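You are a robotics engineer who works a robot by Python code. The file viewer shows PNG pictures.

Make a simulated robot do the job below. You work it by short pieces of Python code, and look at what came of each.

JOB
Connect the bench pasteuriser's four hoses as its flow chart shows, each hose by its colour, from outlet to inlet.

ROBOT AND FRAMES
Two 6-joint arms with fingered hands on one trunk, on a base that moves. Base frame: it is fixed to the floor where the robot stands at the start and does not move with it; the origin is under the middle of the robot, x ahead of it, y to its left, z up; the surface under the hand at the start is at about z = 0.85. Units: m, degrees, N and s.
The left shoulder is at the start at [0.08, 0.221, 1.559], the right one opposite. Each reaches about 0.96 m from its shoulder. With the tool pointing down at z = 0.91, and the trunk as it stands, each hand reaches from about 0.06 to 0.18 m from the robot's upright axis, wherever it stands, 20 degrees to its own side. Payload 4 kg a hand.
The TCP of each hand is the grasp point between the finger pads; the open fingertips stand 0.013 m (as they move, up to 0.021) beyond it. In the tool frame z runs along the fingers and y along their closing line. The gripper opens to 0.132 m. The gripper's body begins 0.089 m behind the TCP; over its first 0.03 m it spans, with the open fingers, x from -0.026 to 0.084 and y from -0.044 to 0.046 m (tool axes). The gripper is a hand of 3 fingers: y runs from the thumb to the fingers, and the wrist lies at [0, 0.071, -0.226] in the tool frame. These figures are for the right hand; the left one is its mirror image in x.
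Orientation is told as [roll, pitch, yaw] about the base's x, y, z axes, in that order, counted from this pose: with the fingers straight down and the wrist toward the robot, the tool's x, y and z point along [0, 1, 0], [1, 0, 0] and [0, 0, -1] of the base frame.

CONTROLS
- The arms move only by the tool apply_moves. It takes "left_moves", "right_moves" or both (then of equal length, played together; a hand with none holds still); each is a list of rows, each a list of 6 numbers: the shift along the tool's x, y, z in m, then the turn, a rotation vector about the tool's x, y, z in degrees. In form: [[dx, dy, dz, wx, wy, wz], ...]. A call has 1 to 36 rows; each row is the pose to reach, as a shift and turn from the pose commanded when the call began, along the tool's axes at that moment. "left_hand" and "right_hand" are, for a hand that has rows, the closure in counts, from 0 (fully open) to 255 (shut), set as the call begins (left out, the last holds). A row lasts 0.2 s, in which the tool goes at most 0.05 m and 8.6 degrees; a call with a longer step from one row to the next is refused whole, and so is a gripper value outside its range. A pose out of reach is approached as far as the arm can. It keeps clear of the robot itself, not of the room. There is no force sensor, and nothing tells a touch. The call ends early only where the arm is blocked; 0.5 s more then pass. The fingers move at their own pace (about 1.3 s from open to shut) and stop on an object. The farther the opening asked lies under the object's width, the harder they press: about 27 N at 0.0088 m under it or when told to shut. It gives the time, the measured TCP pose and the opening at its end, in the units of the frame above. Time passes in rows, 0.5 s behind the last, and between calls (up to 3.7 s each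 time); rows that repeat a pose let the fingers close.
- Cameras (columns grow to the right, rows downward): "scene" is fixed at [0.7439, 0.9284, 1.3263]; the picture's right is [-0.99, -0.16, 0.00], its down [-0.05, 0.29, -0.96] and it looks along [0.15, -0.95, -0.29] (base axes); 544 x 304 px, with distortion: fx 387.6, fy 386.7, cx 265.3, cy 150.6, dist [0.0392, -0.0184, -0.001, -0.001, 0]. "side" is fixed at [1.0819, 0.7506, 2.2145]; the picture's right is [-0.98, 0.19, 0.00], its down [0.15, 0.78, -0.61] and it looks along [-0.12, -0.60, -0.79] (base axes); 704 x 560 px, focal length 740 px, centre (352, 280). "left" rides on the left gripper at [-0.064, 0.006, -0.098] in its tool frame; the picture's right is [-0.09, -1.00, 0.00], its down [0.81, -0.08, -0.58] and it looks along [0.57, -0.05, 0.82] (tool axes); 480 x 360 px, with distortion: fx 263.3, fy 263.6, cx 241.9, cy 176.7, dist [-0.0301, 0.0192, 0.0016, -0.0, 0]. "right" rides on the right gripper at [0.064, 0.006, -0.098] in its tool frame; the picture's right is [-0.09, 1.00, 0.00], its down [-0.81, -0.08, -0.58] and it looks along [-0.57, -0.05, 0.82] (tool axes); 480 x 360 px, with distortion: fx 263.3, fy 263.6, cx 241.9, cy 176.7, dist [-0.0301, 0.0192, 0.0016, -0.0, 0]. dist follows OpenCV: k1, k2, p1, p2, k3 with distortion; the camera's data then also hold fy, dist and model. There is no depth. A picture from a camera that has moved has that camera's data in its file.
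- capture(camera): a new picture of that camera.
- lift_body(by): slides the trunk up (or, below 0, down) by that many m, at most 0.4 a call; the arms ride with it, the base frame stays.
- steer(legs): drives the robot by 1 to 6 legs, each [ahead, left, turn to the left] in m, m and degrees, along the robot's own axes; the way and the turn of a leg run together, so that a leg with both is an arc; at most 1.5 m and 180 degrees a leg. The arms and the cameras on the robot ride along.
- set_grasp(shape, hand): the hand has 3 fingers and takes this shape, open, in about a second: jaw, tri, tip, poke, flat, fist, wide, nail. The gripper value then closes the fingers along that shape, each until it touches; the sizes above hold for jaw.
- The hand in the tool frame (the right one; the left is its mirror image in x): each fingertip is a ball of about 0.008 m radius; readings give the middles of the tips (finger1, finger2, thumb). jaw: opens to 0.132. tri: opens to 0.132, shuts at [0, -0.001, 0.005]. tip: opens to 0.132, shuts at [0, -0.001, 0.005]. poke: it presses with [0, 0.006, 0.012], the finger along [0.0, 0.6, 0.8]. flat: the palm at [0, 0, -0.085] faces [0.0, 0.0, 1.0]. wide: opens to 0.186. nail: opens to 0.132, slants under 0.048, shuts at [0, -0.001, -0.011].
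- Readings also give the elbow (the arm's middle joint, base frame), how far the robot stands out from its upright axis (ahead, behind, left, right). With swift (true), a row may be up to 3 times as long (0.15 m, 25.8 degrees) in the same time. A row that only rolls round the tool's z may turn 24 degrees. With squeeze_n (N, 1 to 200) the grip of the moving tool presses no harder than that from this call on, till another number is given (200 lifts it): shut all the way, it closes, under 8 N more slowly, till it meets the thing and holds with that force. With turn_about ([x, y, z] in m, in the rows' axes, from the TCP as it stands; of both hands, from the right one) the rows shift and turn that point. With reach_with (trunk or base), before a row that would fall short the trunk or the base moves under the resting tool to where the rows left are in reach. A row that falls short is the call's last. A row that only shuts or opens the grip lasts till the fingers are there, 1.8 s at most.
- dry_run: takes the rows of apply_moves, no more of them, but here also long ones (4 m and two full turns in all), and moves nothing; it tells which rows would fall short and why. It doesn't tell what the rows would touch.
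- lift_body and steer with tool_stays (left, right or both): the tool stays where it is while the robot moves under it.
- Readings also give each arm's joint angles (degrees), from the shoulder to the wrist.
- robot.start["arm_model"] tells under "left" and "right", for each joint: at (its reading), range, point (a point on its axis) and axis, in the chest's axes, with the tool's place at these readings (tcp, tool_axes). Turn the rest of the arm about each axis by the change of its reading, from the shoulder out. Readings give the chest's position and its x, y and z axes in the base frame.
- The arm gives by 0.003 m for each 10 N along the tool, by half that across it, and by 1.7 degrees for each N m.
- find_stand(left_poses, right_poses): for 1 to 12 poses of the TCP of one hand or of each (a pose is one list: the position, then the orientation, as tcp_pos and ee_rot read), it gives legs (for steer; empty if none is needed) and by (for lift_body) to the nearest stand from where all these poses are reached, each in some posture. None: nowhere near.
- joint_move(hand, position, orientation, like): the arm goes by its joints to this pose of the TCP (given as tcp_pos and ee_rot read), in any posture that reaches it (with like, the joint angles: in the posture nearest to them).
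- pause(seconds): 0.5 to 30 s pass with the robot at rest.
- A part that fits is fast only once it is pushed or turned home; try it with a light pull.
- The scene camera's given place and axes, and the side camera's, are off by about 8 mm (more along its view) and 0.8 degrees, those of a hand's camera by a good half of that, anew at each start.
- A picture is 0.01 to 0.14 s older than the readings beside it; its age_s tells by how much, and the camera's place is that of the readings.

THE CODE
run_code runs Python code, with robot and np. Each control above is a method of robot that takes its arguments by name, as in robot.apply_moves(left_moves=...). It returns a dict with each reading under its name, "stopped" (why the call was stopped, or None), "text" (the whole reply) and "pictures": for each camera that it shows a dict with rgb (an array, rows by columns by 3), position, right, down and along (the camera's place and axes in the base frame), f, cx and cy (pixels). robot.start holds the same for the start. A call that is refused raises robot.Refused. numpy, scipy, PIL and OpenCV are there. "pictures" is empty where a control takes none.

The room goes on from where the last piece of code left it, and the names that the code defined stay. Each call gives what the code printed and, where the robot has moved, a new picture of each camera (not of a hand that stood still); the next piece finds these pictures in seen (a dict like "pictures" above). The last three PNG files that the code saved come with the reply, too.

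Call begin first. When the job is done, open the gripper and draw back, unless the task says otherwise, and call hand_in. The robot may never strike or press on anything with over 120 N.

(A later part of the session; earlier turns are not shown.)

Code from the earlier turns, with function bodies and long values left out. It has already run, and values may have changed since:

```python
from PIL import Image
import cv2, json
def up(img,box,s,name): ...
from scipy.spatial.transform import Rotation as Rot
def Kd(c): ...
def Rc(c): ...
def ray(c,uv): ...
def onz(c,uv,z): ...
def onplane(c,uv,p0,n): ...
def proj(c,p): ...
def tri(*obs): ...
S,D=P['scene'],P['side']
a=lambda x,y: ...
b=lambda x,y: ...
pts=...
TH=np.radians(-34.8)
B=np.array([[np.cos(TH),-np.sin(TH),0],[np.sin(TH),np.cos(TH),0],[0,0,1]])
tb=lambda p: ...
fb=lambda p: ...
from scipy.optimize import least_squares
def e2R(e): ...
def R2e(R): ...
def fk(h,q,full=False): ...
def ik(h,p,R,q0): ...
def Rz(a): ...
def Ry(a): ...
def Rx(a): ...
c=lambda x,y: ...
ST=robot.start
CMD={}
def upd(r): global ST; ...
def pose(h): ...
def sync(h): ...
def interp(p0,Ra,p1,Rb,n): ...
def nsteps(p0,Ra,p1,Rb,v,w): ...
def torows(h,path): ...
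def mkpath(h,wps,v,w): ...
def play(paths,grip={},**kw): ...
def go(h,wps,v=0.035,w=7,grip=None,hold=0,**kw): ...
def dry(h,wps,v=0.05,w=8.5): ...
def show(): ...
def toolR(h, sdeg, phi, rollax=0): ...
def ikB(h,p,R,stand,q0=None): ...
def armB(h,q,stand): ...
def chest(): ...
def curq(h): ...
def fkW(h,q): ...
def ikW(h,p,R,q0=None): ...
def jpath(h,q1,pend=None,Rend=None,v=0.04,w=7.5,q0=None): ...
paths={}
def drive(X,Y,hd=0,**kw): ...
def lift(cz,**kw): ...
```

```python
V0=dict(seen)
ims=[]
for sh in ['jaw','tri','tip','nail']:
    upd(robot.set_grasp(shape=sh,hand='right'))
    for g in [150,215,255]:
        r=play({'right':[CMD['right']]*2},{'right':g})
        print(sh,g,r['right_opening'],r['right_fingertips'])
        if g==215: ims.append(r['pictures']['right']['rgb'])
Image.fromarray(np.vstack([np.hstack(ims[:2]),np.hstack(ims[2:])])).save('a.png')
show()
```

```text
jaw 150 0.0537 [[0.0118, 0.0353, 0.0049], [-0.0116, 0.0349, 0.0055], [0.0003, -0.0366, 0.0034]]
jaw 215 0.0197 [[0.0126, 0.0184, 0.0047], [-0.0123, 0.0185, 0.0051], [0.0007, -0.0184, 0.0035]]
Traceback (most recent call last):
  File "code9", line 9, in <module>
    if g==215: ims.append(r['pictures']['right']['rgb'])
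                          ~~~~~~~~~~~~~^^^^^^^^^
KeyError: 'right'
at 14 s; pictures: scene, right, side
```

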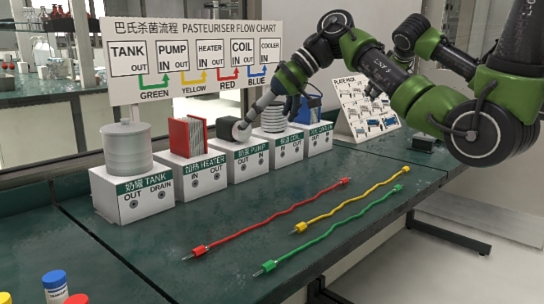

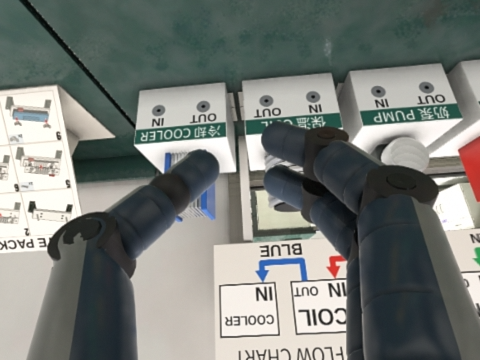

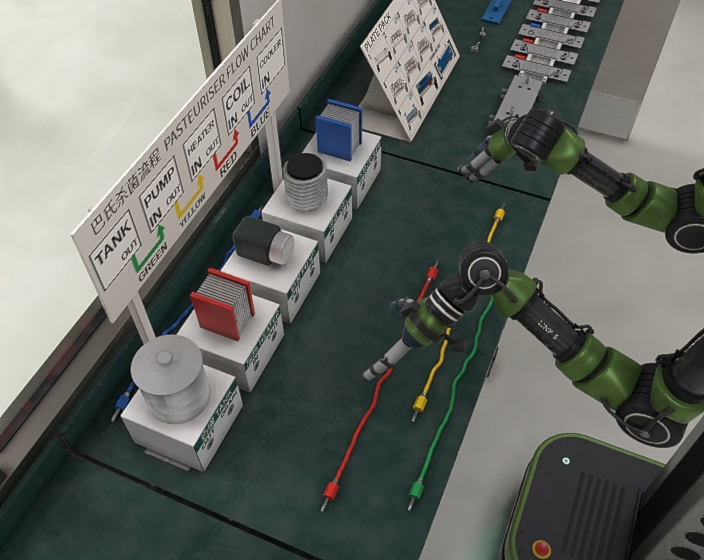

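```python
def cap(c): return robot.capture(camera=c)['pictures'][c]
ims=[cap('right')['rgb']]
for sh in ['tri','tip','nail']:
    upd(robot.set_grasp(shape=sh,hand='right'))
    for g in [150,215,255]:
        r=play({'right':[CMD['right']]*2},{'right':g})
        print(sh,g,r['right_opening'],r['right_fingertips'])
        if g==215: ims.append(cap('right')['rgb'])
Image.fromarray(np.vstack([np.hstack(ims[:2]),np.hstack(ims[2:])])).save('a.png')
show()
```

```text
tri 150 0.0542 [[0.0118, 0.0337, 0.0053], [-0.0125, 0.0338, 0.0053], [0.0001, -0.0357, 0.0036]]
tri 215 0.0198 [[0.0121, 0.0187, 0.0049], [-0.0125, 0.0178, 0.005], [0.0, -0.0189, 0.0036]]
tri 255 0.0001 [[0.0124, 0.0009, 0.0029], [-0.0123, 0.0013, 0.0032], [-0.0003, 0.0012, 0.0004]]
tip 150 0.0532 [[0.0121, 0.0346, 0.0062], [-0.0118, 0.0349, 0.0055], [-0.0008, -0.036, 0.0034]]
tip 215 0.0197 [[0.0116, 0.0177, 0.0054], [-0.012, 0.0178, 0.0065], [-0.0003, -0.0195, 0.0036]]
tip 255 0.0 [[0.0113, 0.0016, 0.0036], [-0.0122, -0.0003, 0.0028], [-0.0003, -0.0012, 0.0008]]
nail 150 0.0554 [[0.0117, 0.0338, -0.0061], [-0.0118, 0.0339, -0.0064], [0.0004, -0.0364, -0.0065]]
nail 215 0.0212 [[0.0126, 0.0169, -0.0117], [-0.0118, 0.0184, -0.0105], [-0.0005, -0.0192, -0.0113]]
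nail 255 0.0 [[0.0118, 0.0021, -0.0118], [-0.0122, 0.0032, -0.0132], [-0.0004, -0.0001, -0.0166]]
left B [0.6949 0.5644 1.1315] rot [ 34.9   0.  -89.8] open 0.132 q [-8.6, 2.0, 0.0, 117.1, -44.6, -90.6, -80.5]
right B [0.6964 0.0863 1.1317] rot [-35.    0.2  90.2] open 0.0 q [-8.0, 2.1, 0.0, 117.0, -44.4, -90.0, -81.1]
robot B [0.1174 0.3286] -0.20000000000000284 chest z 1.5571 t 33.0
at 33 s; pictures: scene, right, side, a.png
```

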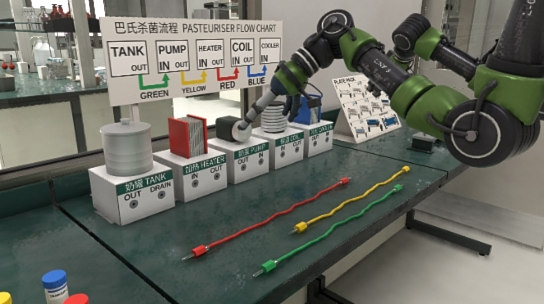

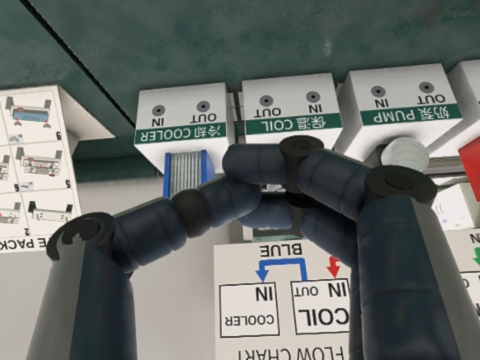

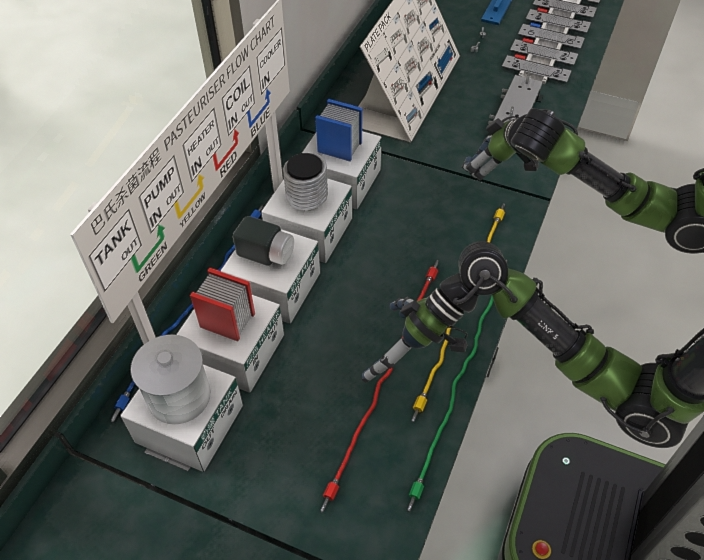

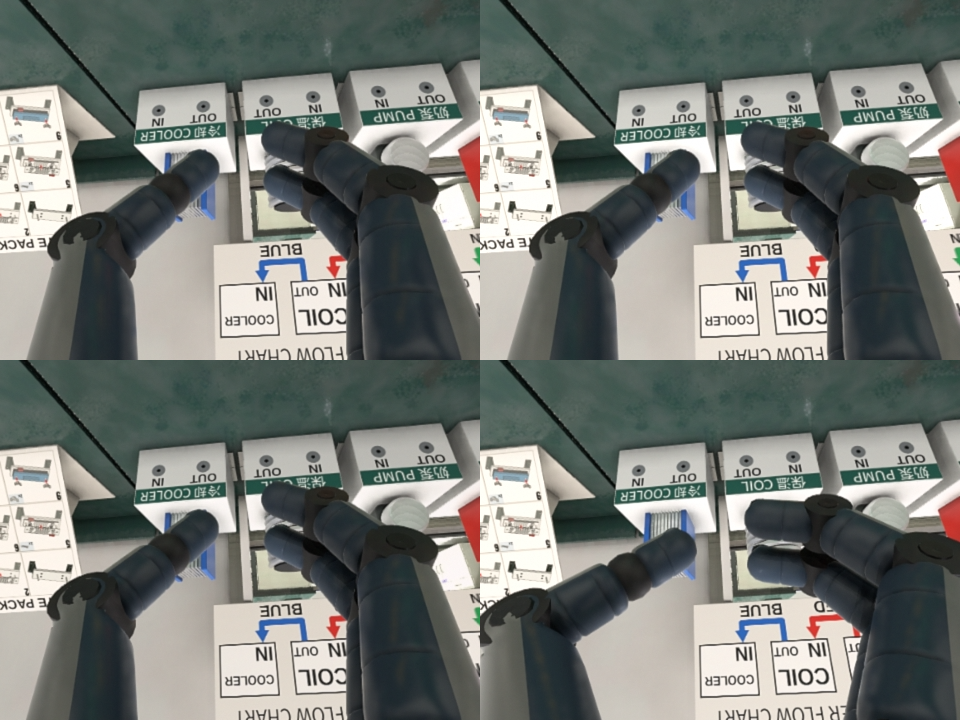

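```python
upd(robot.set_grasp(shape='jaw',hand='right'))
drive(0.22,0.36,0);lift(1.48);show()
def goB(h,wps,**kw): return go(h,[(fb(p),B@R) for p,R in wps],**kw)
def poseB(h):
    p,R=pose(h);return tb(p),B.T@R
def cmdB(h):
    p,R=CMD[h];return tb(p),B.T@R
def chk(h,wps,q=None):
    q=curq(h) if q is None else q
    for p,R in wps:
        q,e=ikW(h,fb(p),B@R,q);print(h,np.array(p),q.round(0),round(e,1))
    return q
wr=[([0.86,0.16,0.94],toolR('right',0,25))];wl=[([0.86,0.58,0.94],toolR('left',0,25))]
chk('right',wr);chk('left',wl)
```

```text
left B [0.7958 0.5963 1.0548] rot [ 34.9  -0.  -89.9] open 0.132 q [-8.6, 2.0, 0.0, 117.2, -44.6, -90.7, -80.6]
right B [0.7991 0.1188 1.055 ] rot [-35.    0.1  90.1] open 0.1311 q [-8.0, 2.1, 0.0, 117.1, -44.4, -90.1, -81.1]
robot B [0.2214 0.359 ] 0.0 chest z 1.4816 t 39.5
right [0.86 0.16 0.94] [-11.  14.   0.  84. -44. -85. -71.] 0.0
left [0.86 0.58 0.94] [ -9.  14.   0.  85. -43. -84. -73.] 0.0
at 40 s; pictures: scene, right, left, side
```

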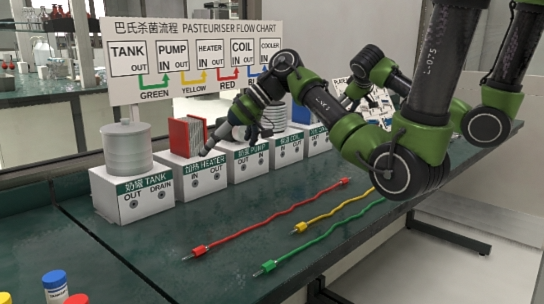

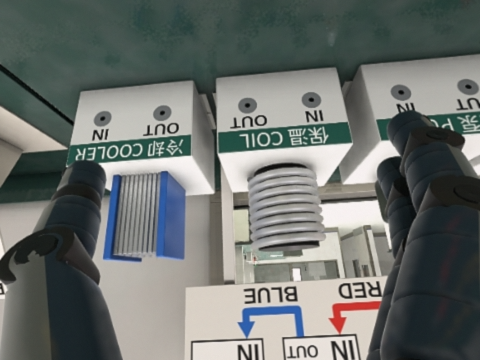

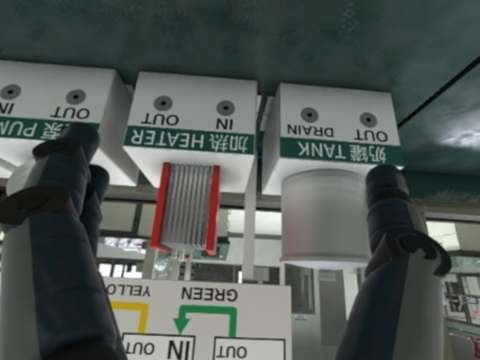

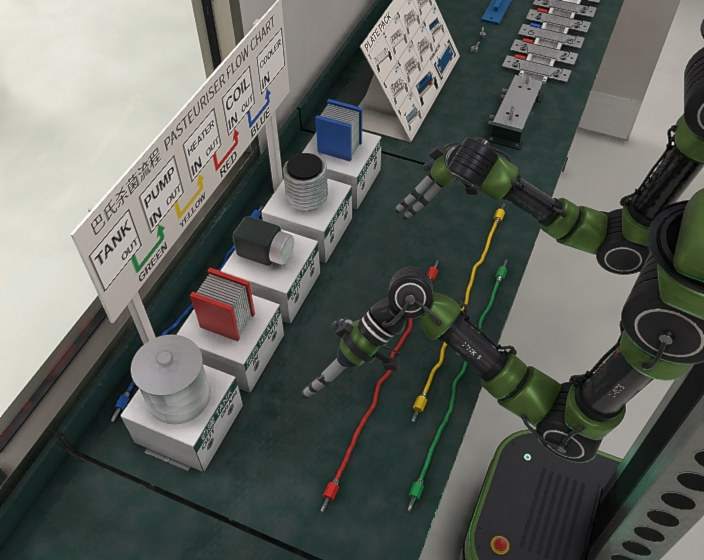

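```python
def snap(h):
    r=robot.capture(camera=h);c=dict(r['pictures'][h]);c['h']=h
    if h in('left','right'):
        src=r if h+'_tcp_pos' in r else ST
        c['tp']=np.array(src[h+'_tcp_pos'],float);c['tR']=e2R(src[h+'_ee_rot'])
    return c
print(robot.capture(camera='right').keys())
CAL=[snap('left'),snap('right')]
seq=[(0.86,0.16,0.94,0,25,0),(0.88,0.08,0.92,-15,35,0),(0.85,0.22,0.93,20,20,0),(0.82,0.18,0.96,-25,15,10),(0.83,0.12,0.96,25,35,-15),(0.80,0.15,1.0,0,5,0),(0.89,0.16,0.915,0,30,0),(0.80,0.14,1.03,0,30,20)]
for X,Y,Z,s,ph,ro in seq:
    pr=mkpath('right',[(fb([X,Y,Z]),B@toolR('right',s,ph,ro))],0.03,6)
    pl=mkpath('left',[(fb([X,0.74-Y,Z]),B@toolR('left',-s,ph,-ro))],0.03,6)
    play({'left':pl+[pl[-1]]*2,'right':pr+[pr[-1]]*2});upd(robot.pause(seconds=0.5))
    CAL+=[snap('left'),snap('right')]
    print(tb(pose('left')[0]-CMD['left'][0]),tb(pose('right')[0]-CMD['right'][0]))
def sheet(ims,nc,name,s=1):
    ims=[i for i in ims]
    while len(ims)%nc: ims.append(np.zeros_like(ims[0]))
    A=np.vstack([np.hstack(ims[i:i+nc]) for i in range(0,len(ims),nc)])
    im=Image.fromarray(A)
    if s!=1: im=im.resize((int(im.width*s),int(im.height*s)),Image.LANCZOS)
    im.save(name)
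sheet([c['rgb'] for c in CAL[0::2]],3,'a.png');sheet([c['rgb'] for c in CAL[1::2]],3,'b.png')
```

```text
dict_keys(['stopped', 'text', 'taken', 'pictures'])
[-0.0005 -0.0011 -0.0031] [-0.0009 -0.001  -0.0018]
[ 0.0014 -0.001  -0.001 ] [-0.0004 -0.0017 -0.0006]
[ 0.0013 -0.0003 -0.0006] [ 0.0013 -0.      0.0006]
[ 0.0031 -0.0011 -0.0012] [-0.0008  0.     -0.0008]
[-0.0002  0.0013 -0.0018] [-0.0021  0.     -0.0013]
[ 0.0007 -0.0007 -0.0005] [-0.0012 -0.0003 -0.0002]
[ 0.0007 -0.0006 -0.002 ] [-0.0022 -0.0001 -0.0001]
[ 0.0009  0.0014 -0.002 ] [-0.0031  0.0002 -0.0021]
at 61 s; pictures: scene, right, left, side, a.png, b.png
```

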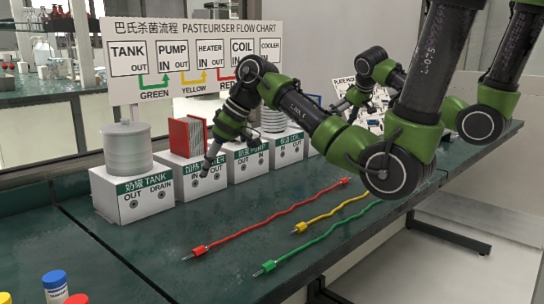

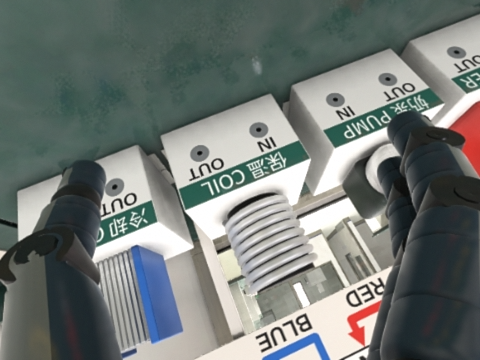

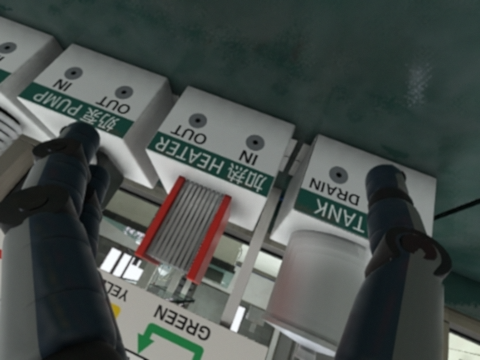

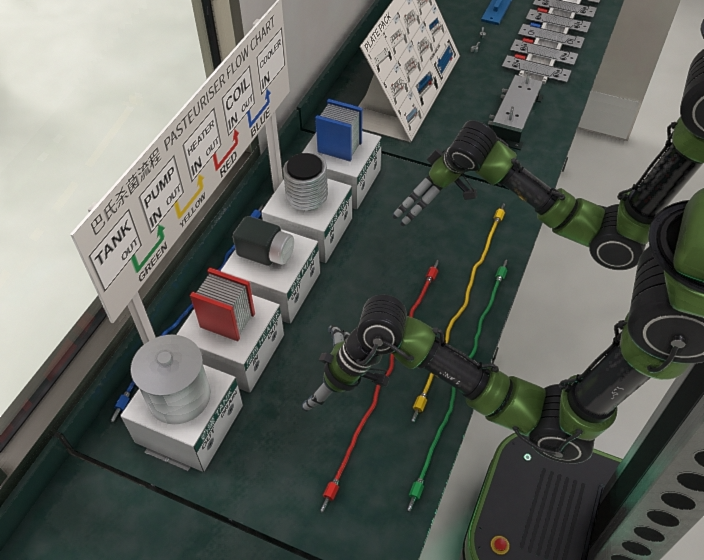

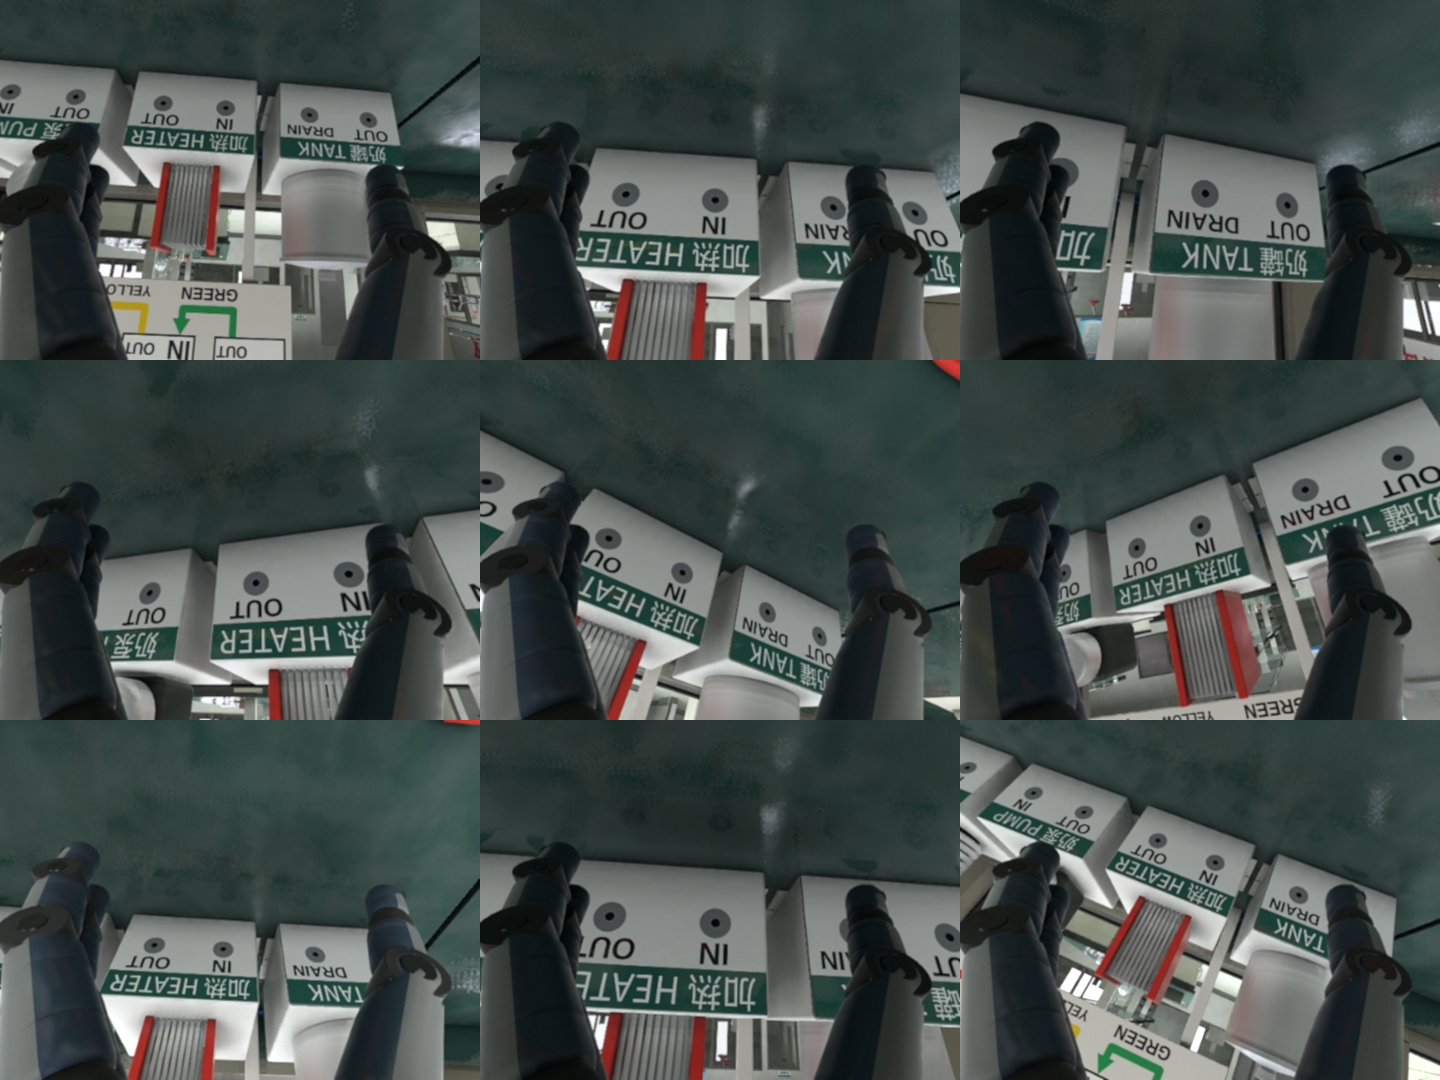

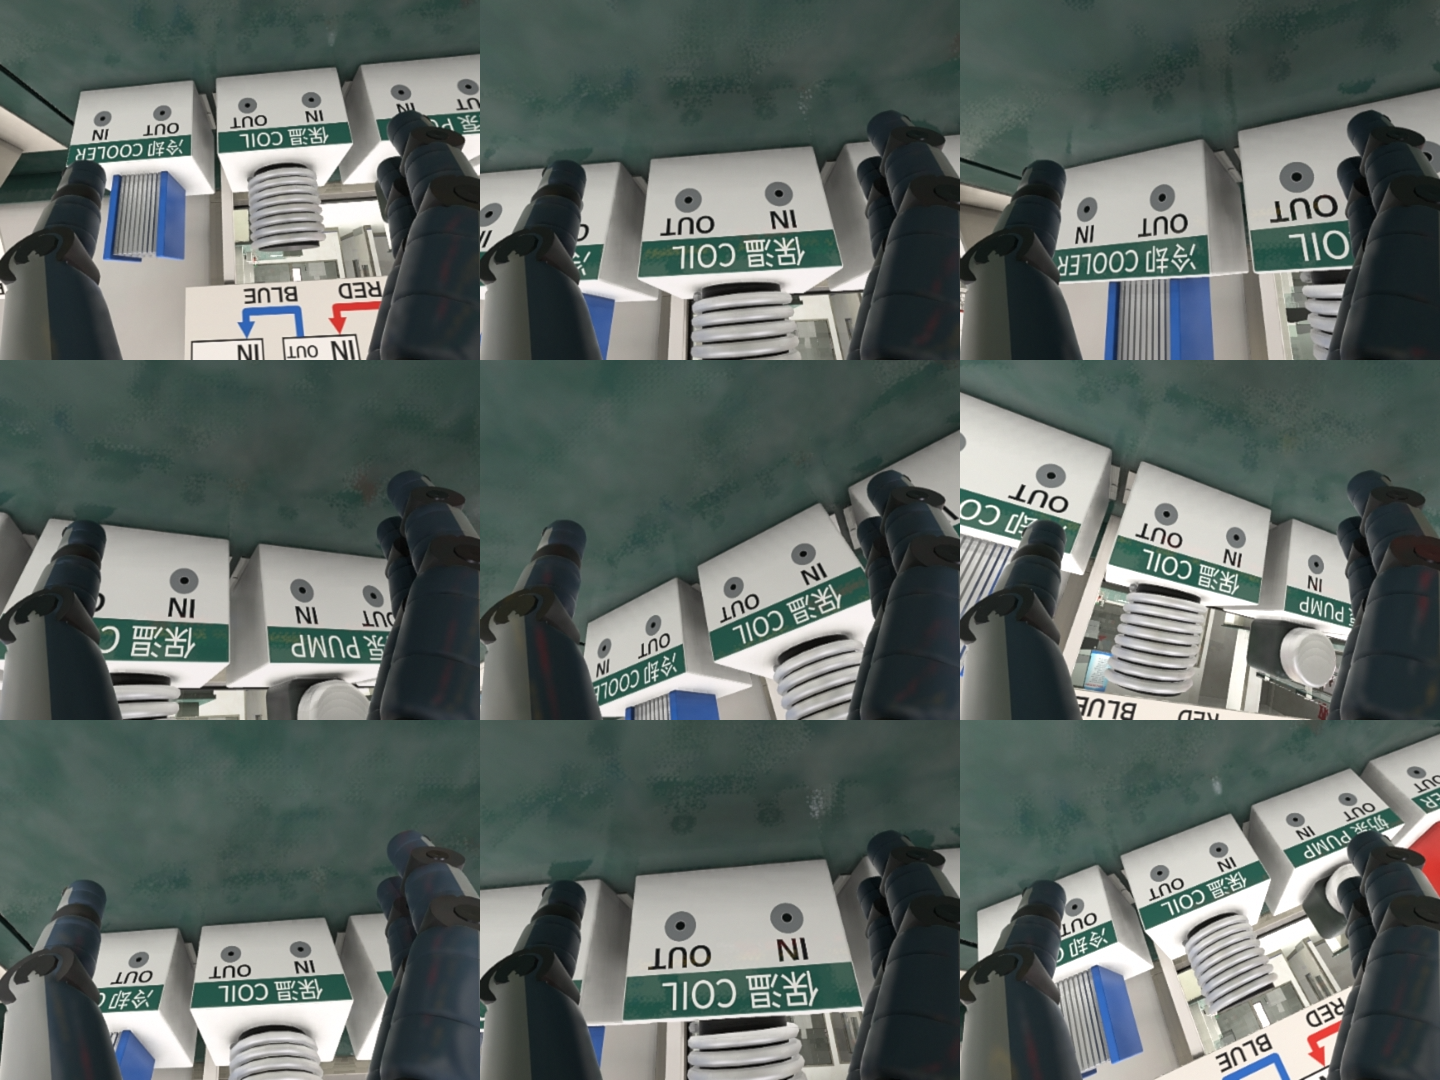

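```python
from scipy import ndimage as ndi
def ports_in(c,dbg=False):
    g=cv2.cvtColor(c['rgb'],cv2.COLOR_RGB2GRAY).astype(np.float32)
    s=4;G=cv2.resize(g,None,fx=s,fy=s,interpolation=cv2.INTER_CUBIC)
    bg=cv2.morphologyEx(cv2.GaussianBlur(g,(0,0),1.2),cv2.MORPH_CLOSE,cv2.getStructuringElement(cv2.MORPH_ELLIPSE,(55,55)))
    N=G/cv2.resize(bg,None,fx=s,fy=s,interpolation=cv2.INTER_LINEAR)
    m=(N<0.78).astype(np.uint8)
    cs,_=cv2.findContours(m,cv2.RETR_LIST,cv2.CHAIN_APPROX_NONE);out=[]
    for k in cs:
        A=cv2.contourArea(k)
        if A<16*50 or A>16*2500: continue
        (x,y),(w,hh),an=cv2.fitEllipse(k)
        if abs(A/(np.pi*w*hh/4)-1)>0.04 or min(w,hh)/max(w,hh)<0.45: continue
        q=k[:,0]-[x,y];ca,sa=np.cos(np.radians(an)),np.sin(np.radians(an))
        rr=np.hypot((q[:,0]*ca+q[:,1]*sa)/(w/2),(-q[:,0]*sa+q[:,1]*ca)/(hh/2))
        if rr.std()>0.035: continue
        if not(0<=x<G.shape[1] and 0<=y<G.shape[0]) or N[int(y),int(x)]>0.4: continue
        out.append(((x+.5)/s-.5,(y+.5)/s-.5,max(w,hh)/s))
    return out
names=['T_out','T_drain','H_in','H_out','P_out','P_in','C_in','C_out','K_out','K_in']
for c in CAL:
    c['det']=ports_in(c)
    print(c['h'],[tuple(tb(onplane(c,d[:2],fb([0.954,0,0]),fb([1,0,0])))[1:].round(3)) for d in c['det']])
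for c in CAL[:6]: print(c['tR'].T@(c['position']-c['tp']), Rot.from_matrix(c['tR'].T@Rc(c)).as_rotvec(degrees=True))
```

```text
left [(np.float64(0.757), np.float64(0.912)), (np.float64(0.682), np.float64(0.913)), (np.float64(0.581), np.float64(0.914)), (np.float64(0.507), np.float64(0.915)), (np.float64(0.407), np.float64(0.917)), (np.float64(0.335), np.float64(0.918))]
right [(np.float64(-0.039), np.float64(0.958)), (np.float64(-0.023), np.float64(0.958)), (np.float64(-0.039), np.float64(0.958)), (np.float64(-0.023), np.float64(0.958)), (np.float64(0.136), np.float64(0.957)), (np.float64(0.136), np.float64(0.957)), (np.float64(-0.058), np.float64(0.911)), (np.float64(0.018), np.float64(0.911)), (np.float64(0.121), np.float64(0.911)), (np.float64(0.196), np.float64(0.911)), (np.float64(0.3), np.float64(0.91)), (np.float64(0.375), np.float64(0.91))]
left [(np.float64(0.751), np.float64(0.908)), (np.float64(0.678), np.float64(0.909)), (np.float64(0.579), np.float64(0.91)), (np.float64(0.509), np.float64(0.911))]
right [(np.float64(0.14), np.float64(0.953)), (np.float64(0.14), np.float64(0.954)), (np.float64(0.124), np.float64(0.908)), (np.float64(0.198), np.float64(0.908))]
left [(np.float64(0.757), np.float64(0.906)), (np.float64(0.686), np.float64(0.907))]
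right [(np.float64(-0.035), np.float64(0.951)), (np.float64(-0.019), np.float64(0.951)), (np.float64(-0.035), np.float64(0.951)), (np.float64(-0.019), np.float64(0.951)), (np.float64(0.136), np.float64(0.951)), (np.float64(0.136), np.float64(0.951)), (np.float64(-0.053), np.float64(0.906)), (np.float64(0.021), np.float64(0.906)), (np.float64(0.121), np.float64(0.906))]
left [(np.float64(0.406), np.float64(0.909)), (np.float64(0.503), np.float64(0.908)), (np.float64(0.575), np.float64(0.907))]
right [(np.float64(0.376), np.float64(0.907)), (np.float64(0.302), np.float64(0.907)), (np.float64(0.2), np.float64(0.908))]
left [(np.float64(0.754), np.float64(0.907)), (np.float64(0.68), np.float64(0.908)), (np.float64(0.58), np.float64(0.91)), (np.float64(0.507), np.float64(0.911))]
right [(np.float64(-0.019), np.float64(0.954)), (np.float64(-0.019), np.float64(0.954)), (np.float64(-0.053), np.float64(0.908)), (np.float64(0.14), np.float64(0.953)), (np.float64(0.14), np.float64(0.954)), (np.float64(0.022), np.float64(0.907)), (np.float64(0.125), np.float64(0.907)), (np.float64(0.2), np.float64(0.907))]
left [(np.float64(0.51), np.float64(0.91)), (np.float64(0.583), np.float64(0.909)), (np.float64(0.683), np.float64(0.908)), (np.float64(0.757), np.float64(0.907))]
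right [(np.float64(0.135), np.float64(0.954)), (np.float64(0.135), np.float64(0.954)), (np.float64(0.297), np.float64(0.907)), (np.float64(0.194), np.float64(0.907)), (np.float64(0.12), np.float64(0.907)), (np.float64(0.017), np.float64(0.908))]
left [(np.float64(0.683), np.float64(0.91)), (np.float64(0.583), np.float64(0.912)), (np.float64(0.51), np.float64(0.913))]
right [(np.float64(0.14), np.float64(0.959)), (np.float64(0.14), np.float64(0.959)), (np.float64(0.023), np.float64(0.914)), (np.float64(0.124), np.float64(0.913)), (np.float64(0.199), np.float64(0.913))]
left [(np.float64(0.581), np.float64(0.906)), (np.float64(0.511), np.float64(0.907))]
right [(np.float64(0.125), np.float64(0.906)), (np.float64(0.199), np.float64(0.905))]
left [(np.float64(0.684), np.float64(0.911)), (np.float64(0.583), np.float64(0.912)), (np.float64(0.509), np.float64(0.913)), (np.float64(0.409), np.float64(0.914)), (np.float64(0.337), np.float64(0.915))]
right [(np.float64(0.137), np.float64(0.956)), (np.float64(0.137), np.float64(0.956)), (np.float64(0.121), np.float64(0.91)), (np.float64(0.197), np.float64(0.909)), (np.float64(0.301), np.float64(0.909)), (np.float64(0.376), np.float64(0.909)), (np.float64(0.48), np.float64(0.909))]
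[-0.0644  0.0066 -0.0967] [-26.4965  29.1304 -92.0462]
[ 0.0653  0.0063 -0.0969] [-26.4416 -29.0835  91.9805]
[-0.0634  0.0067 -0.0984] [-26.4821  29.1849 -91.8205]
[ 0.0638  0.0064 -0.0982] [-26.5908 -29.1008  92.0394]
[-0.0641  0.0061 -0.0971] [-26.4853  29.1022 -91.9192]
[ 0.0645  0.0074 -0.0982] [-26.3654 -29.2162  92.1169]
at 61 s; pictures: none, as the robot has not moved
```

```python
Y0=np.array([0.755,0.681,0.581,0.508,0.405,0.31,0.198,0.123,0.02,-0.055]);Y0[4]=0.392;Y0[5]=0.318;Y0[3]=0.497
NOM={}
for h in('left','right'):
    cs=[c for c in CAL if c['h']==h]
    NOM[h]=(np.mean([c['tR'].T@(c['position']-c['tp']) for c in cs],0),Rot.from_matrix([c['tR'].T@Rc(c) for c in cs]).mean().as_matrix())
def tool_of(c):
    t,M=NOM[c['h']];R2=Rc(c)@M.T;R=Rot.from_matrix([R2,c['tR']]).mean().as_matrix()
    return (c['tp']+(c['position']-R@t))/2,R
OBS=[]
for i,c in enumerate(CAL):
    for d in c['det']:
        p=tb(onplane(c,d[:2],fb([0.954,0,0]),fb([1,0,0])))
        if p[2]>0.93: continue
        OBS.append((i,int(np.argmin(abs(Y0-p[1]))),np.array(d[:2])))
TP=[tool_of(c) for c in CAL]
def camfrom(c,p,R,t,M):
    d=dict(c);C=R@M;d['position']=p+R@t;d['right'],d['down'],d['along']=C.T;return d
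def unpack(x):
    mt={h:(NOM[h][0]+x[6*k:6*k+3],NOM[h][1]@Rot.from_rotvec(x[6*k+3:6*k+6]).as_matrix()) for k,h in enumerate(('left','right'))}
    return mt,x[12:42].reshape(10,3),x[42:].reshape(-1,6)
def res(x):
    mt,PP,dl=unpack(x);r=[]
    cams=[camfrom(c,TP[i][0]+dl[i,:3],TP[i][1]@Rot.from_rotvec(dl[i,3:]).as_matrix(),*mt[c['h']]) for i,c in enumerate(CAL)]
    for i,j,uv in OBS: r+=list((proj(cams[i],fb(PP[j]))-uv)/0.2)
    r+=list((dl[:,:3]/0.0004).ravel())+list((dl[:,3:]/np.radians(0.08)).ravel())
    for k in(0,6): r+=list(x[k:k+3]/0.005)+list(x[k+3:k+6]/np.radians(0.6))
    r+=list((PP[:,2]-PP[:,2].mean())/0.0003)
    return np.array(r)
x0=np.r_[np.zeros(12),np.c_[np.full(10,.954),Y0,np.full(10,.906)].ravel(),np.zeros(6*len(CAL))]
sol=least_squares(res,x0,x_scale=0.001)
MT,PP,dl=unpack(sol.x)
print(sol.x[:12].reshape(4,3));print(PP);print('rms px',np.sqrt(np.mean(sol.fun[:2*len(OBS)]**2))*.2,dl.std(0))
cov=np.linalg.inv(sol.jac.T@sol.jac);print(np.sqrt(np.diag(cov))[:42].reshape(-1,3))
```

```text
[[-0.0086 -0.0018 -0.0055]
 [-0.0028 -0.003   0.0087]
 [ 0.0003  0.0001  0.0002]
 [ 0.0006  0.0068 -0.0004]]
[[ 0.9665  0.7722  0.8999]
 [ 0.9669  0.6921  0.8999]
 [ 0.9673  0.5821  0.8999]
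 [ 0.9674  0.5023  0.9   ]
 [ 0.968   0.3924  0.8999]
 [ 0.9684  0.3126  0.8999]
 [ 0.9687  0.2027  0.9   ]
 [ 0.9693  0.123   0.9   ]
 [ 0.9699  0.0136  0.8999]
 [ 0.9703 -0.0657  0.8999]]
rms px 0.03812354756103778 [0.0002 0.0002 0.0003 0.0005 0.0004 0.0005]
[[0.0006 0.0008 0.0008]
 [0.0019 0.0022 0.0015]
 [0.0006 0.0008 0.0007]
 [0.0019 0.0021 0.0014]
 [0.0011 0.0008 0.0006]
 [0.0008 0.0007 0.0006]
 [0.0007 0.0006 0.0006]
 [0.0006 0.0006 0.0006]
 [0.0006 0.0006 0.0006]
 [0.0006 0.0006 0.0006]
 [0.0007 0.0006 0.0006]
 [0.0007 0.0006 0.0006]
 [0.0009 0.0007 0.0006]
 [0.0011 0.001  0.0007]]
at 61 s; pictures: none, as the robot has not moved
```

```python
PW=np.array([fb(p) for p in PP])
sl=np.polyfit(PP[:,1],PP[:,0],1)[0];TH=TH-np.arctan(sl)
B=Rz(np.degrees(TH));print(np.degrees(TH))
PORT={n:tb(p) for n,p in zip(names,PW)}
for n in names: print(n,PORT[n])
def fix(c):
    if c['h'] not in MT: return c
    p,R=tool_of(c);d=camfrom(c,p,R,*MT[c['h']]);d['p']=p;d['R']=R;return d
def shot(h):
    upd(robot.pause(seconds=0.5));return fix(snap(h))
# refine side camera on ports and unit corners
XP=np.mean([PORT[n][0] for n in names])
g=cap('side');up(g['rgb'],(100,100,400,480),3.4,'a.png')
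for h,s in(('left',90),('right',90)):
  for st in [(0.1,0.15,0,1.56),(0.1,0.3,0,1.56),(0.2,0.2,0,1.56),(0.1,0.46,0,1.56),(0.1,0.6,0,1.56),(0.0,0.6,0,1.5),(0.1,0.3,0,1.5),(0.1,0.8,0,1.5)]:
    o=[]
    for z in(0.865,0.95):
        q,e=ikB(h,[0.565,0.686,z],toolR(h,s,10),st,[0,20,0,60,0,-100,0] if h=='left' else [-30,20,0,60,0,-50,-150]);o+=[q.round(0),round(e,1)]
    print(h,st,*o)
```

```text
-34.545168205492544
T_out [0.9699 0.7679 0.8999]
T_drain [0.97   0.6878 0.8999]
H_in [0.9699 0.5778 0.8999]
H_out [0.9696 0.4979 0.9   ]
P_out [0.9697 0.3881 0.8999]
P_in [0.9698 0.3082 0.8999]
C_in [0.9696 0.1984 0.9   ]
C_out [0.9698 0.1187 0.9   ]
K_out [0.9699 0.0093 0.8999]
K_in [ 0.97   -0.0701  0.8999]
left (0.1, 0.15, 0, 1.56) [ 31.  34.   0.  29. -27. -96. -22.] 0.0 [  31.   25.    0.   60.  -30. -115.  -33.] 0.0
left (0.1, 0.3, 0, 1.56) [  15.   18.    0.   56.  -19. -111.  -13.] 0.0 [  16.    9.    0.   79.  -22. -115.  -20.] 42.9
left (0.2, 0.2, 0, 1.56) [  33.    9.    0.   69.  -29. -108.  -30.] 0.0 [  33.    3.    0.   89.  -32. -115.  -39.] 20.0
left (0.1, 0.46, 0, 1.56) [  -4.   15.    0.   60.   -5. -115.    7.] 5.2 [  -4.    3.    0.   86.   -7. -115.    6.] 64.1
left (0.1, 0.6, 0, 1.56) [ -21.   21.    0.   51.    7. -113.   25.] 0.0 [ -22.   12.    0.   75.    7. -115.   29.] 59.4
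left (0.0, 0.6, 0, 1.5) [ -17.   41.    0.   28.    4. -110.   21.] 0.0 [ -17.   60.    0.    2.    4. -110.   22.] 31.9
left (0.1, 0.3, 0, 1.5) [  16.   13.    0.   72.  -21. -115.  -18.] 27.7 [  17.    3.    0.   95.  -24. -115.  -25.] 74.1
left (0.1, 0.8, 0, 1.5) [ -39.   47.    0.   17.   18. -101.   40.] 0.0 [ -40.   49.    0.   25.   20. -115.   46.] 27.5
right (0.1, 0.15, 0, 1.56) [-65.  49.   0.  12. -62. -30. -63.] 166.3 [-65.  54.   0.  12. -55. -34. -72.] 125.1
right (0.1, 0.3, 0, 1.56) [-60.  46.   0.  12. -57. -32. -72.] 69.8 [-61.  52.   0.  12. -47. -40. -85.] 28.1
right (0.2, 0.2, 0, 1.56) [-71.  47.   0.  12. -57. -36. -63.] 104.7 [-71.  53.   0.  12. -50. -43. -73.] 63.7
right (0.1, 0.46, 0, 1.56) [ -52.   28.    0.   40.  -39.  -42. -100.] 0.0 [ -52.   22.    0.   65.  -30.  -58. -114.] 0.0
right (0.1, 0.6, 0, 1.56) [ -41.    7.    0.   71.  -27.  -44. -122.] 0.0 [ -40.    5.    0.   89.  -22.  -58. -130.] 0.0
right (0.0, 0.6, 0, 1.5) [ -33.   19.    0.   66.  -19.  -47. -135.] 0.0 [ -33.   17.    0.   82.  -16.  -61. -141.] 0.0
right (0.1, 0.3, 0, 1.5) [-61.  50.   0.  12. -50. -38. -81.] 39.3 [-61.  57.   0.  12. -42. -47. -92.] 4.8
right (0.1, 0.8, 0, 1.5) [ -12.   -9.    0.   99.   -0.  -49. -164.] 0.0 [ -12.   -9.    0.  113.   -0.  -63. -164.] 0.0
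at 61 s; pictures: a.png
```

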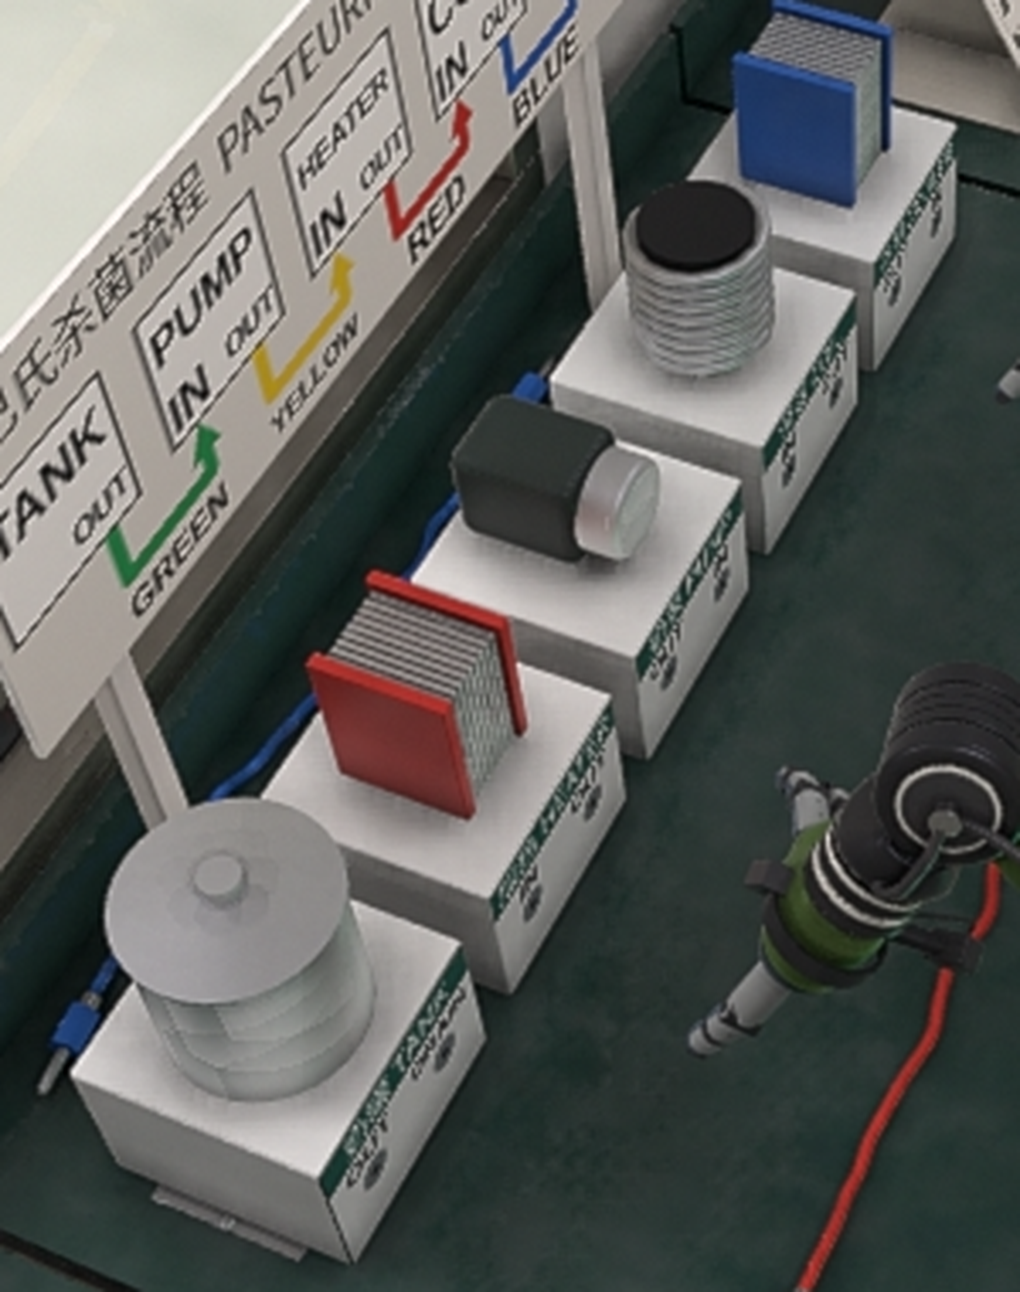

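```python
cc=fix(CAL[15])
for uv in[(156,156),(346,140),(144,301)]: print(tb(onplane(cc,uv,fb([XP,0,0]),fb([1,0,0]))))
UC={'T':0.7279,'H':0.5379,'P':0.3481,'C':0.1585,'K':-0.0304}
e=lambda x,y:(100+x/3.4-.5,100+y/3.4-.5)
def pnp(c,pairs):
    def mk(x):
        d=dict(c);C=Rc(c)@Rot.from_rotvec(x[3:6]).as_matrix();d['position']=c['position']+x[:3];d['right'],d['down'],d['along']=C.T;return d
    def f(x):
        d=mk(x);return np.r_[np.concatenate([proj(d,fb(p))-uv for p,uv in pairs])/0.5,x[:3]/0.012,x[3:]/0.014]
    s=least_squares(f,np.zeros(6));print(s.x,(s.fun[:-6]*.5).reshape(-1,2).round(1).T);return mk(s.x)
w=0.08
pairs=[([XP,UC['T']+w,.85],e(351,1262)),([XP,UC['T']+w,.96],e(320,1183)),([XP,UC['T']-w,.96],e(459,944)),([XP,UC['H']+w,.85],e(509,993)),([XP,UC['H']+w,.96],e(489,899)),([XP,UC['H']-w,.96],e(610,694)),([XP,UC['P']+w,.85],e(643,757)),([XP,UC['P']-w,.96],e(740,481)),([XP,UC['C']+w,.85],e(765,553)),([XP,UC['C']-w,.96],e(855,291)),([XP,UC['K']+w,.85],e(873,369)),([XP,UC['K']-w,.96],e(956,124)),
(PORT['T_out'],e(375,1169)),(PORT['T_drain'],e(444,1050)),(PORT['H_in'],e(533,902)),(PORT['H_out'],e(592,801)),(PORT['P_out'],e(669,671)),(PORT['P_in'],e(722,582))]
DC=pnp(D,pairs)
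pairs=[([XP,UC['T']+w,.85],a(228,1016)),([XP,UC['T']+w,.96],a(208,835)),([XP,UC['T']-w,.96],a(460,760)),([XP,UC['K']-w,.96],a(1185,549)),([XP,UC['K']+w,.85],a(1072,708))]+[(PORT[n],a(*uv)) for n,uv in zip(names,[(286,918),(412,877),(562,826),(660,793),(780,752),(859,726),(956,694),(1021,672),(1102,645),(1157,628)])]
SC=pnp(S,pairs)
for k,(u,v) in pts.items(): 
    p,r=tri((SC,u),(DC,v));print(k,tb(p),r)
for k,uv in {'blue L':e(76,1027),'blue L tip':e(43,1092),'blue R':e(530,390),'edge1':(420,558),'edge2':(550,200),'back1':b(15,1150),'back2':b(628,335),'green R':(502,272),'yel R':(499,214),'green L':(416,491)}.items(): print(k,tb(onz(DC,uv,0.86)))
```

```text
[0.9698 0.0807 0.853 ]
[0.9698 0.238  0.8537]
[0.9698 0.0822 0.9636]
[-0.0024 -0.0055  0.0066 -0.0038 -0.0022  0.005 ] [[ 0.5 -0.2  1.1  0.1 -0.4  0.5  0.8  0.4  0.2  0.1 -0.4  0.1 -0.3 -0.4 -0.6 -0.3 -0.4 -0.6]
 [ 0.6 -0.4 -0.2  0.4  0.8  0.5  0.7 -0.2 -0.  -0.1  0.4 -0.2 -0.7 -0.  -0.4 -0.4 -0.4 -0.3]]
[-0.0005 -0.0048 -0.0033 -0.009  -0.0134  0.0032] [[ 0.2 -0.6  0.3  0.1 -0.1  0.1 -0.1  0.2  0.1  0.  -0.1  0.1 -0.   0.  -0.2]
 [ 0.6  0.5  0.8  1.   0.3 -0.6 -0.7 -0.5 -0.4 -0.1 -0.1 -0.3 -0.1 -0.1 -0.3]]
tank bl [0.9718 0.8072 0.8509] [0.0003, 0.0003]
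tank tl [0.9688 0.8073 0.9613] [0.0004, 0.0004]
tank tr [0.9689 0.6501 0.9628] [0.0009, 0.0009]
tank back tl [1.129  0.8068 0.9638] [0.0005, 0.0005]
heater bl [0.9691 0.618  0.8525] [0.0008, 0.0008]
heater tl [0.9695 0.6172 0.962 ] [0.0004, 0.0004]
pump bl [0.9717 0.4249 0.8503] [0.0016, 0.0016]
coil bl [0.9694 0.2386 0.8514] [0.0001, 0.0001]
cool bl [0.9697 0.0481 0.8513] [0.0008, 0.0008]
cool tr [ 0.9677 -0.1055  0.9653] [0.0005, 0.0005]
tank out [0.9683 0.7692 0.8992] [0.0001, 0.0001]
tank drain [0.972  0.6863 0.8968] [0.0002, 0.0002]
heat in [0.9705 0.577  0.8982] [0.0009, 0.0009]
heat out [0.9692 0.4987 0.8991] [0.0001, 0.0001]
tank knob [1.0518 0.7253 1.099 ] [0.0003, 0.0003]
sign tl [1.1688 0.7051 1.3562] [0.0014, 0.0014]
sign bl [1.167  0.7087 1.1196] [0.0001, 0.0001]
sign br [ 1.1603 -0.004   1.1168] [0.0021, 0.0021]
red L [0.7231 0.7468 0.8548] [0.001, 0.001]
red R [0.725  0.1697 0.8532] [0.0007, 0.0007]
yel L [0.6322 0.5029 0.8523] [0.0, 0.0]
green L [0.5739 0.683  0.8546] [0.0008, 0.0008]
blue L [1.1974 0.7455 0.86  ]
blue L tip [1.1908 0.7899 0.86  ]
blue R [1.1888 0.174  0.86  ]
edge1 [0.524  0.8001 0.86  ]
edge2 [ 0.5269 -0.1603  0.86  ]
back1 [1.25   0.8655 0.86  ]
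back2 [ 1.2228 -0.1588  0.86  ]
green R [0.573  0.1104 0.86  ]
yel R [ 0.6316 -0.0638  0.86  ]
green L [0.5739 0.6859 0.86  ]
at 61 s; pictures: none, as the robot has not moved
```

```python
lift(1.56);drive(0.12,0.20,0)
def jgo(h,p,R,q0=None,v=0.04,w=7.5,zmin=0.9,**kw):
    q,e=ikW(h,fb(p),B@R,q0)
    assert e<1,('ik',q,e)
    path=jpath(h,q,fb(p),B@R,v,w)
    zz=min(a[2] for a,b in path);assert zz>=min(zmin,p[2],CMD[h][0][2])-0.003,zz
    return play({h:path},**kw)
G=[]
jgo('left',[0.574,0.66,0.95],toolR('left',90,10),[30,20,0,60,-30,-110,-30]);G.append(shot('left'))
goB('left',[([0.60,0.70,0.92],toolR('left',80,0))]);G.append(shot('left'))
goB('left',[([0.574,0.683,0.90],toolR('left',90,10))]);G.append(shot('left'))
show()
sheet([c['rgb'] for c in G],2,'a.png',1.6)
```

```text
Traceback (most recent call last):
  File "code17", line 10, in <module>
    jgo('left',[0.574,0.66,0.95],toolR('left',90,10),[30,20,0,60,-30,-110,-30]);G.append(shot('left'))
    ~~~^^^^^^^^^^^^^^^^^^^^^^^^^^^^^^^^^^^^^^^^^^^^^^^^^^^^^^^^^^^^^^^^^^^^^^^^
  File "code17", line 5, in jgo
    assert e<1,('ik',q,e)
           ^^^
AssertionError: ('ik', array([  24.7713,   14.8277,    0.    ,   73.6557,  -26.9075, -115.    ,  -28.7346]), np.float64(26.295234971725108))
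at 65 s; pictures: scene, right, left, side
```

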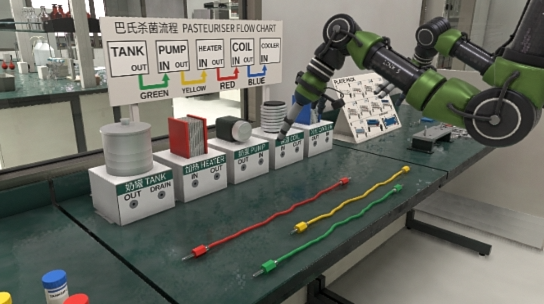

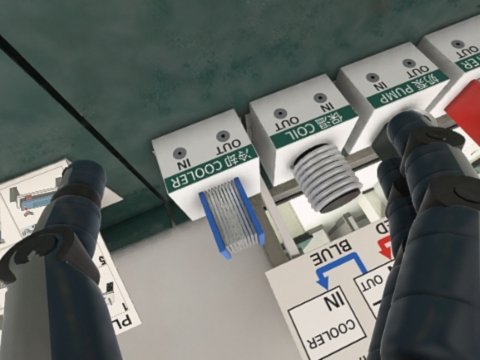

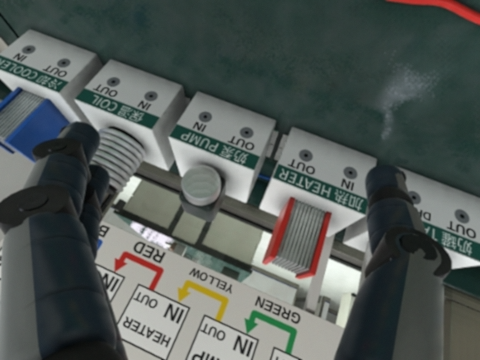

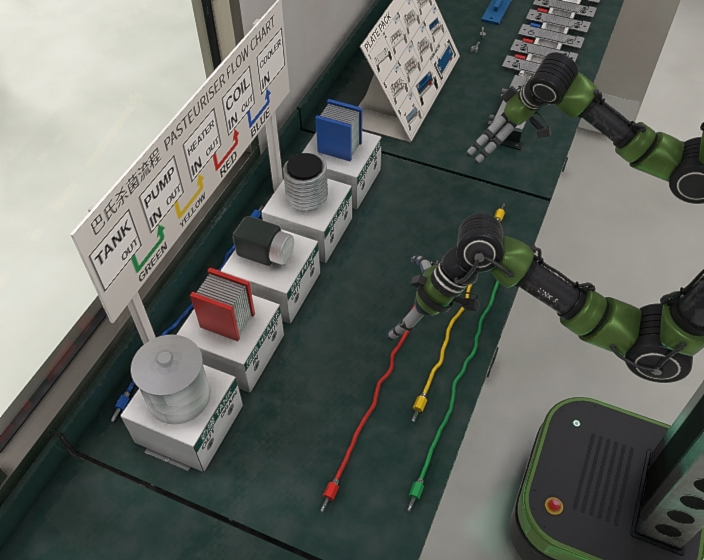

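```python
drive(0.14,0.13,0)
W=[([0.58,0.66,0.95],toolR('left',80,10)),([0.61,0.69,0.92],toolR('left',70,0)),([0.574,0.683,0.90],toolR('left',90,10))]
chk('left',W+[([0.574,0.683,0.865],toolR('left',90,10))],[30,20,0,60,-30,-110,-30])
jgo('left',*W[0],[30,20,0,60,-30,-110,-30]);G=[shot('left')]
for w_ in W[1:]:
    goB('left',[w_]);G.append(shot('left'))
show()
sheet([c['rgb'] for c in G],2,'a.png',1.6)
```

```text
left [0.58 0.66 0.95] [  31.   18.    0.   71.  -35. -112.  -44.] 0.0
left [0.61 0.69 0.92] [  35.   32.    0.   44.  -32. -101.  -54.] 0.0
left [0.574 0.683 0.9  ] [  35.   25.    0.   52.  -30. -106.  -32.] 0.0
left [0.574 0.683 0.865] [ 35.  28.   0.  40. -29. -98. -27.] 0.0
left B [0.5753 0.6803 0.9   ] rot [10.1  0.2 -0.1] open 0.132 q [34.4, 23.7, 0.0, 54.3, -29.7, -106.7, -32.0]
right B [ 0.7167 -0.0879  1.1094] rot [-30.  -19.9  89.8] open 0.1311 q [-0.3, 3.5, 0.0, 114.9, -22.4, -93.6, -80.5]
robot B [0.1388 0.1305] 0.1451682054925456 chest z 1.5607 t 74.1
at 74 s; pictures: scene, right, left, side, a.png
```

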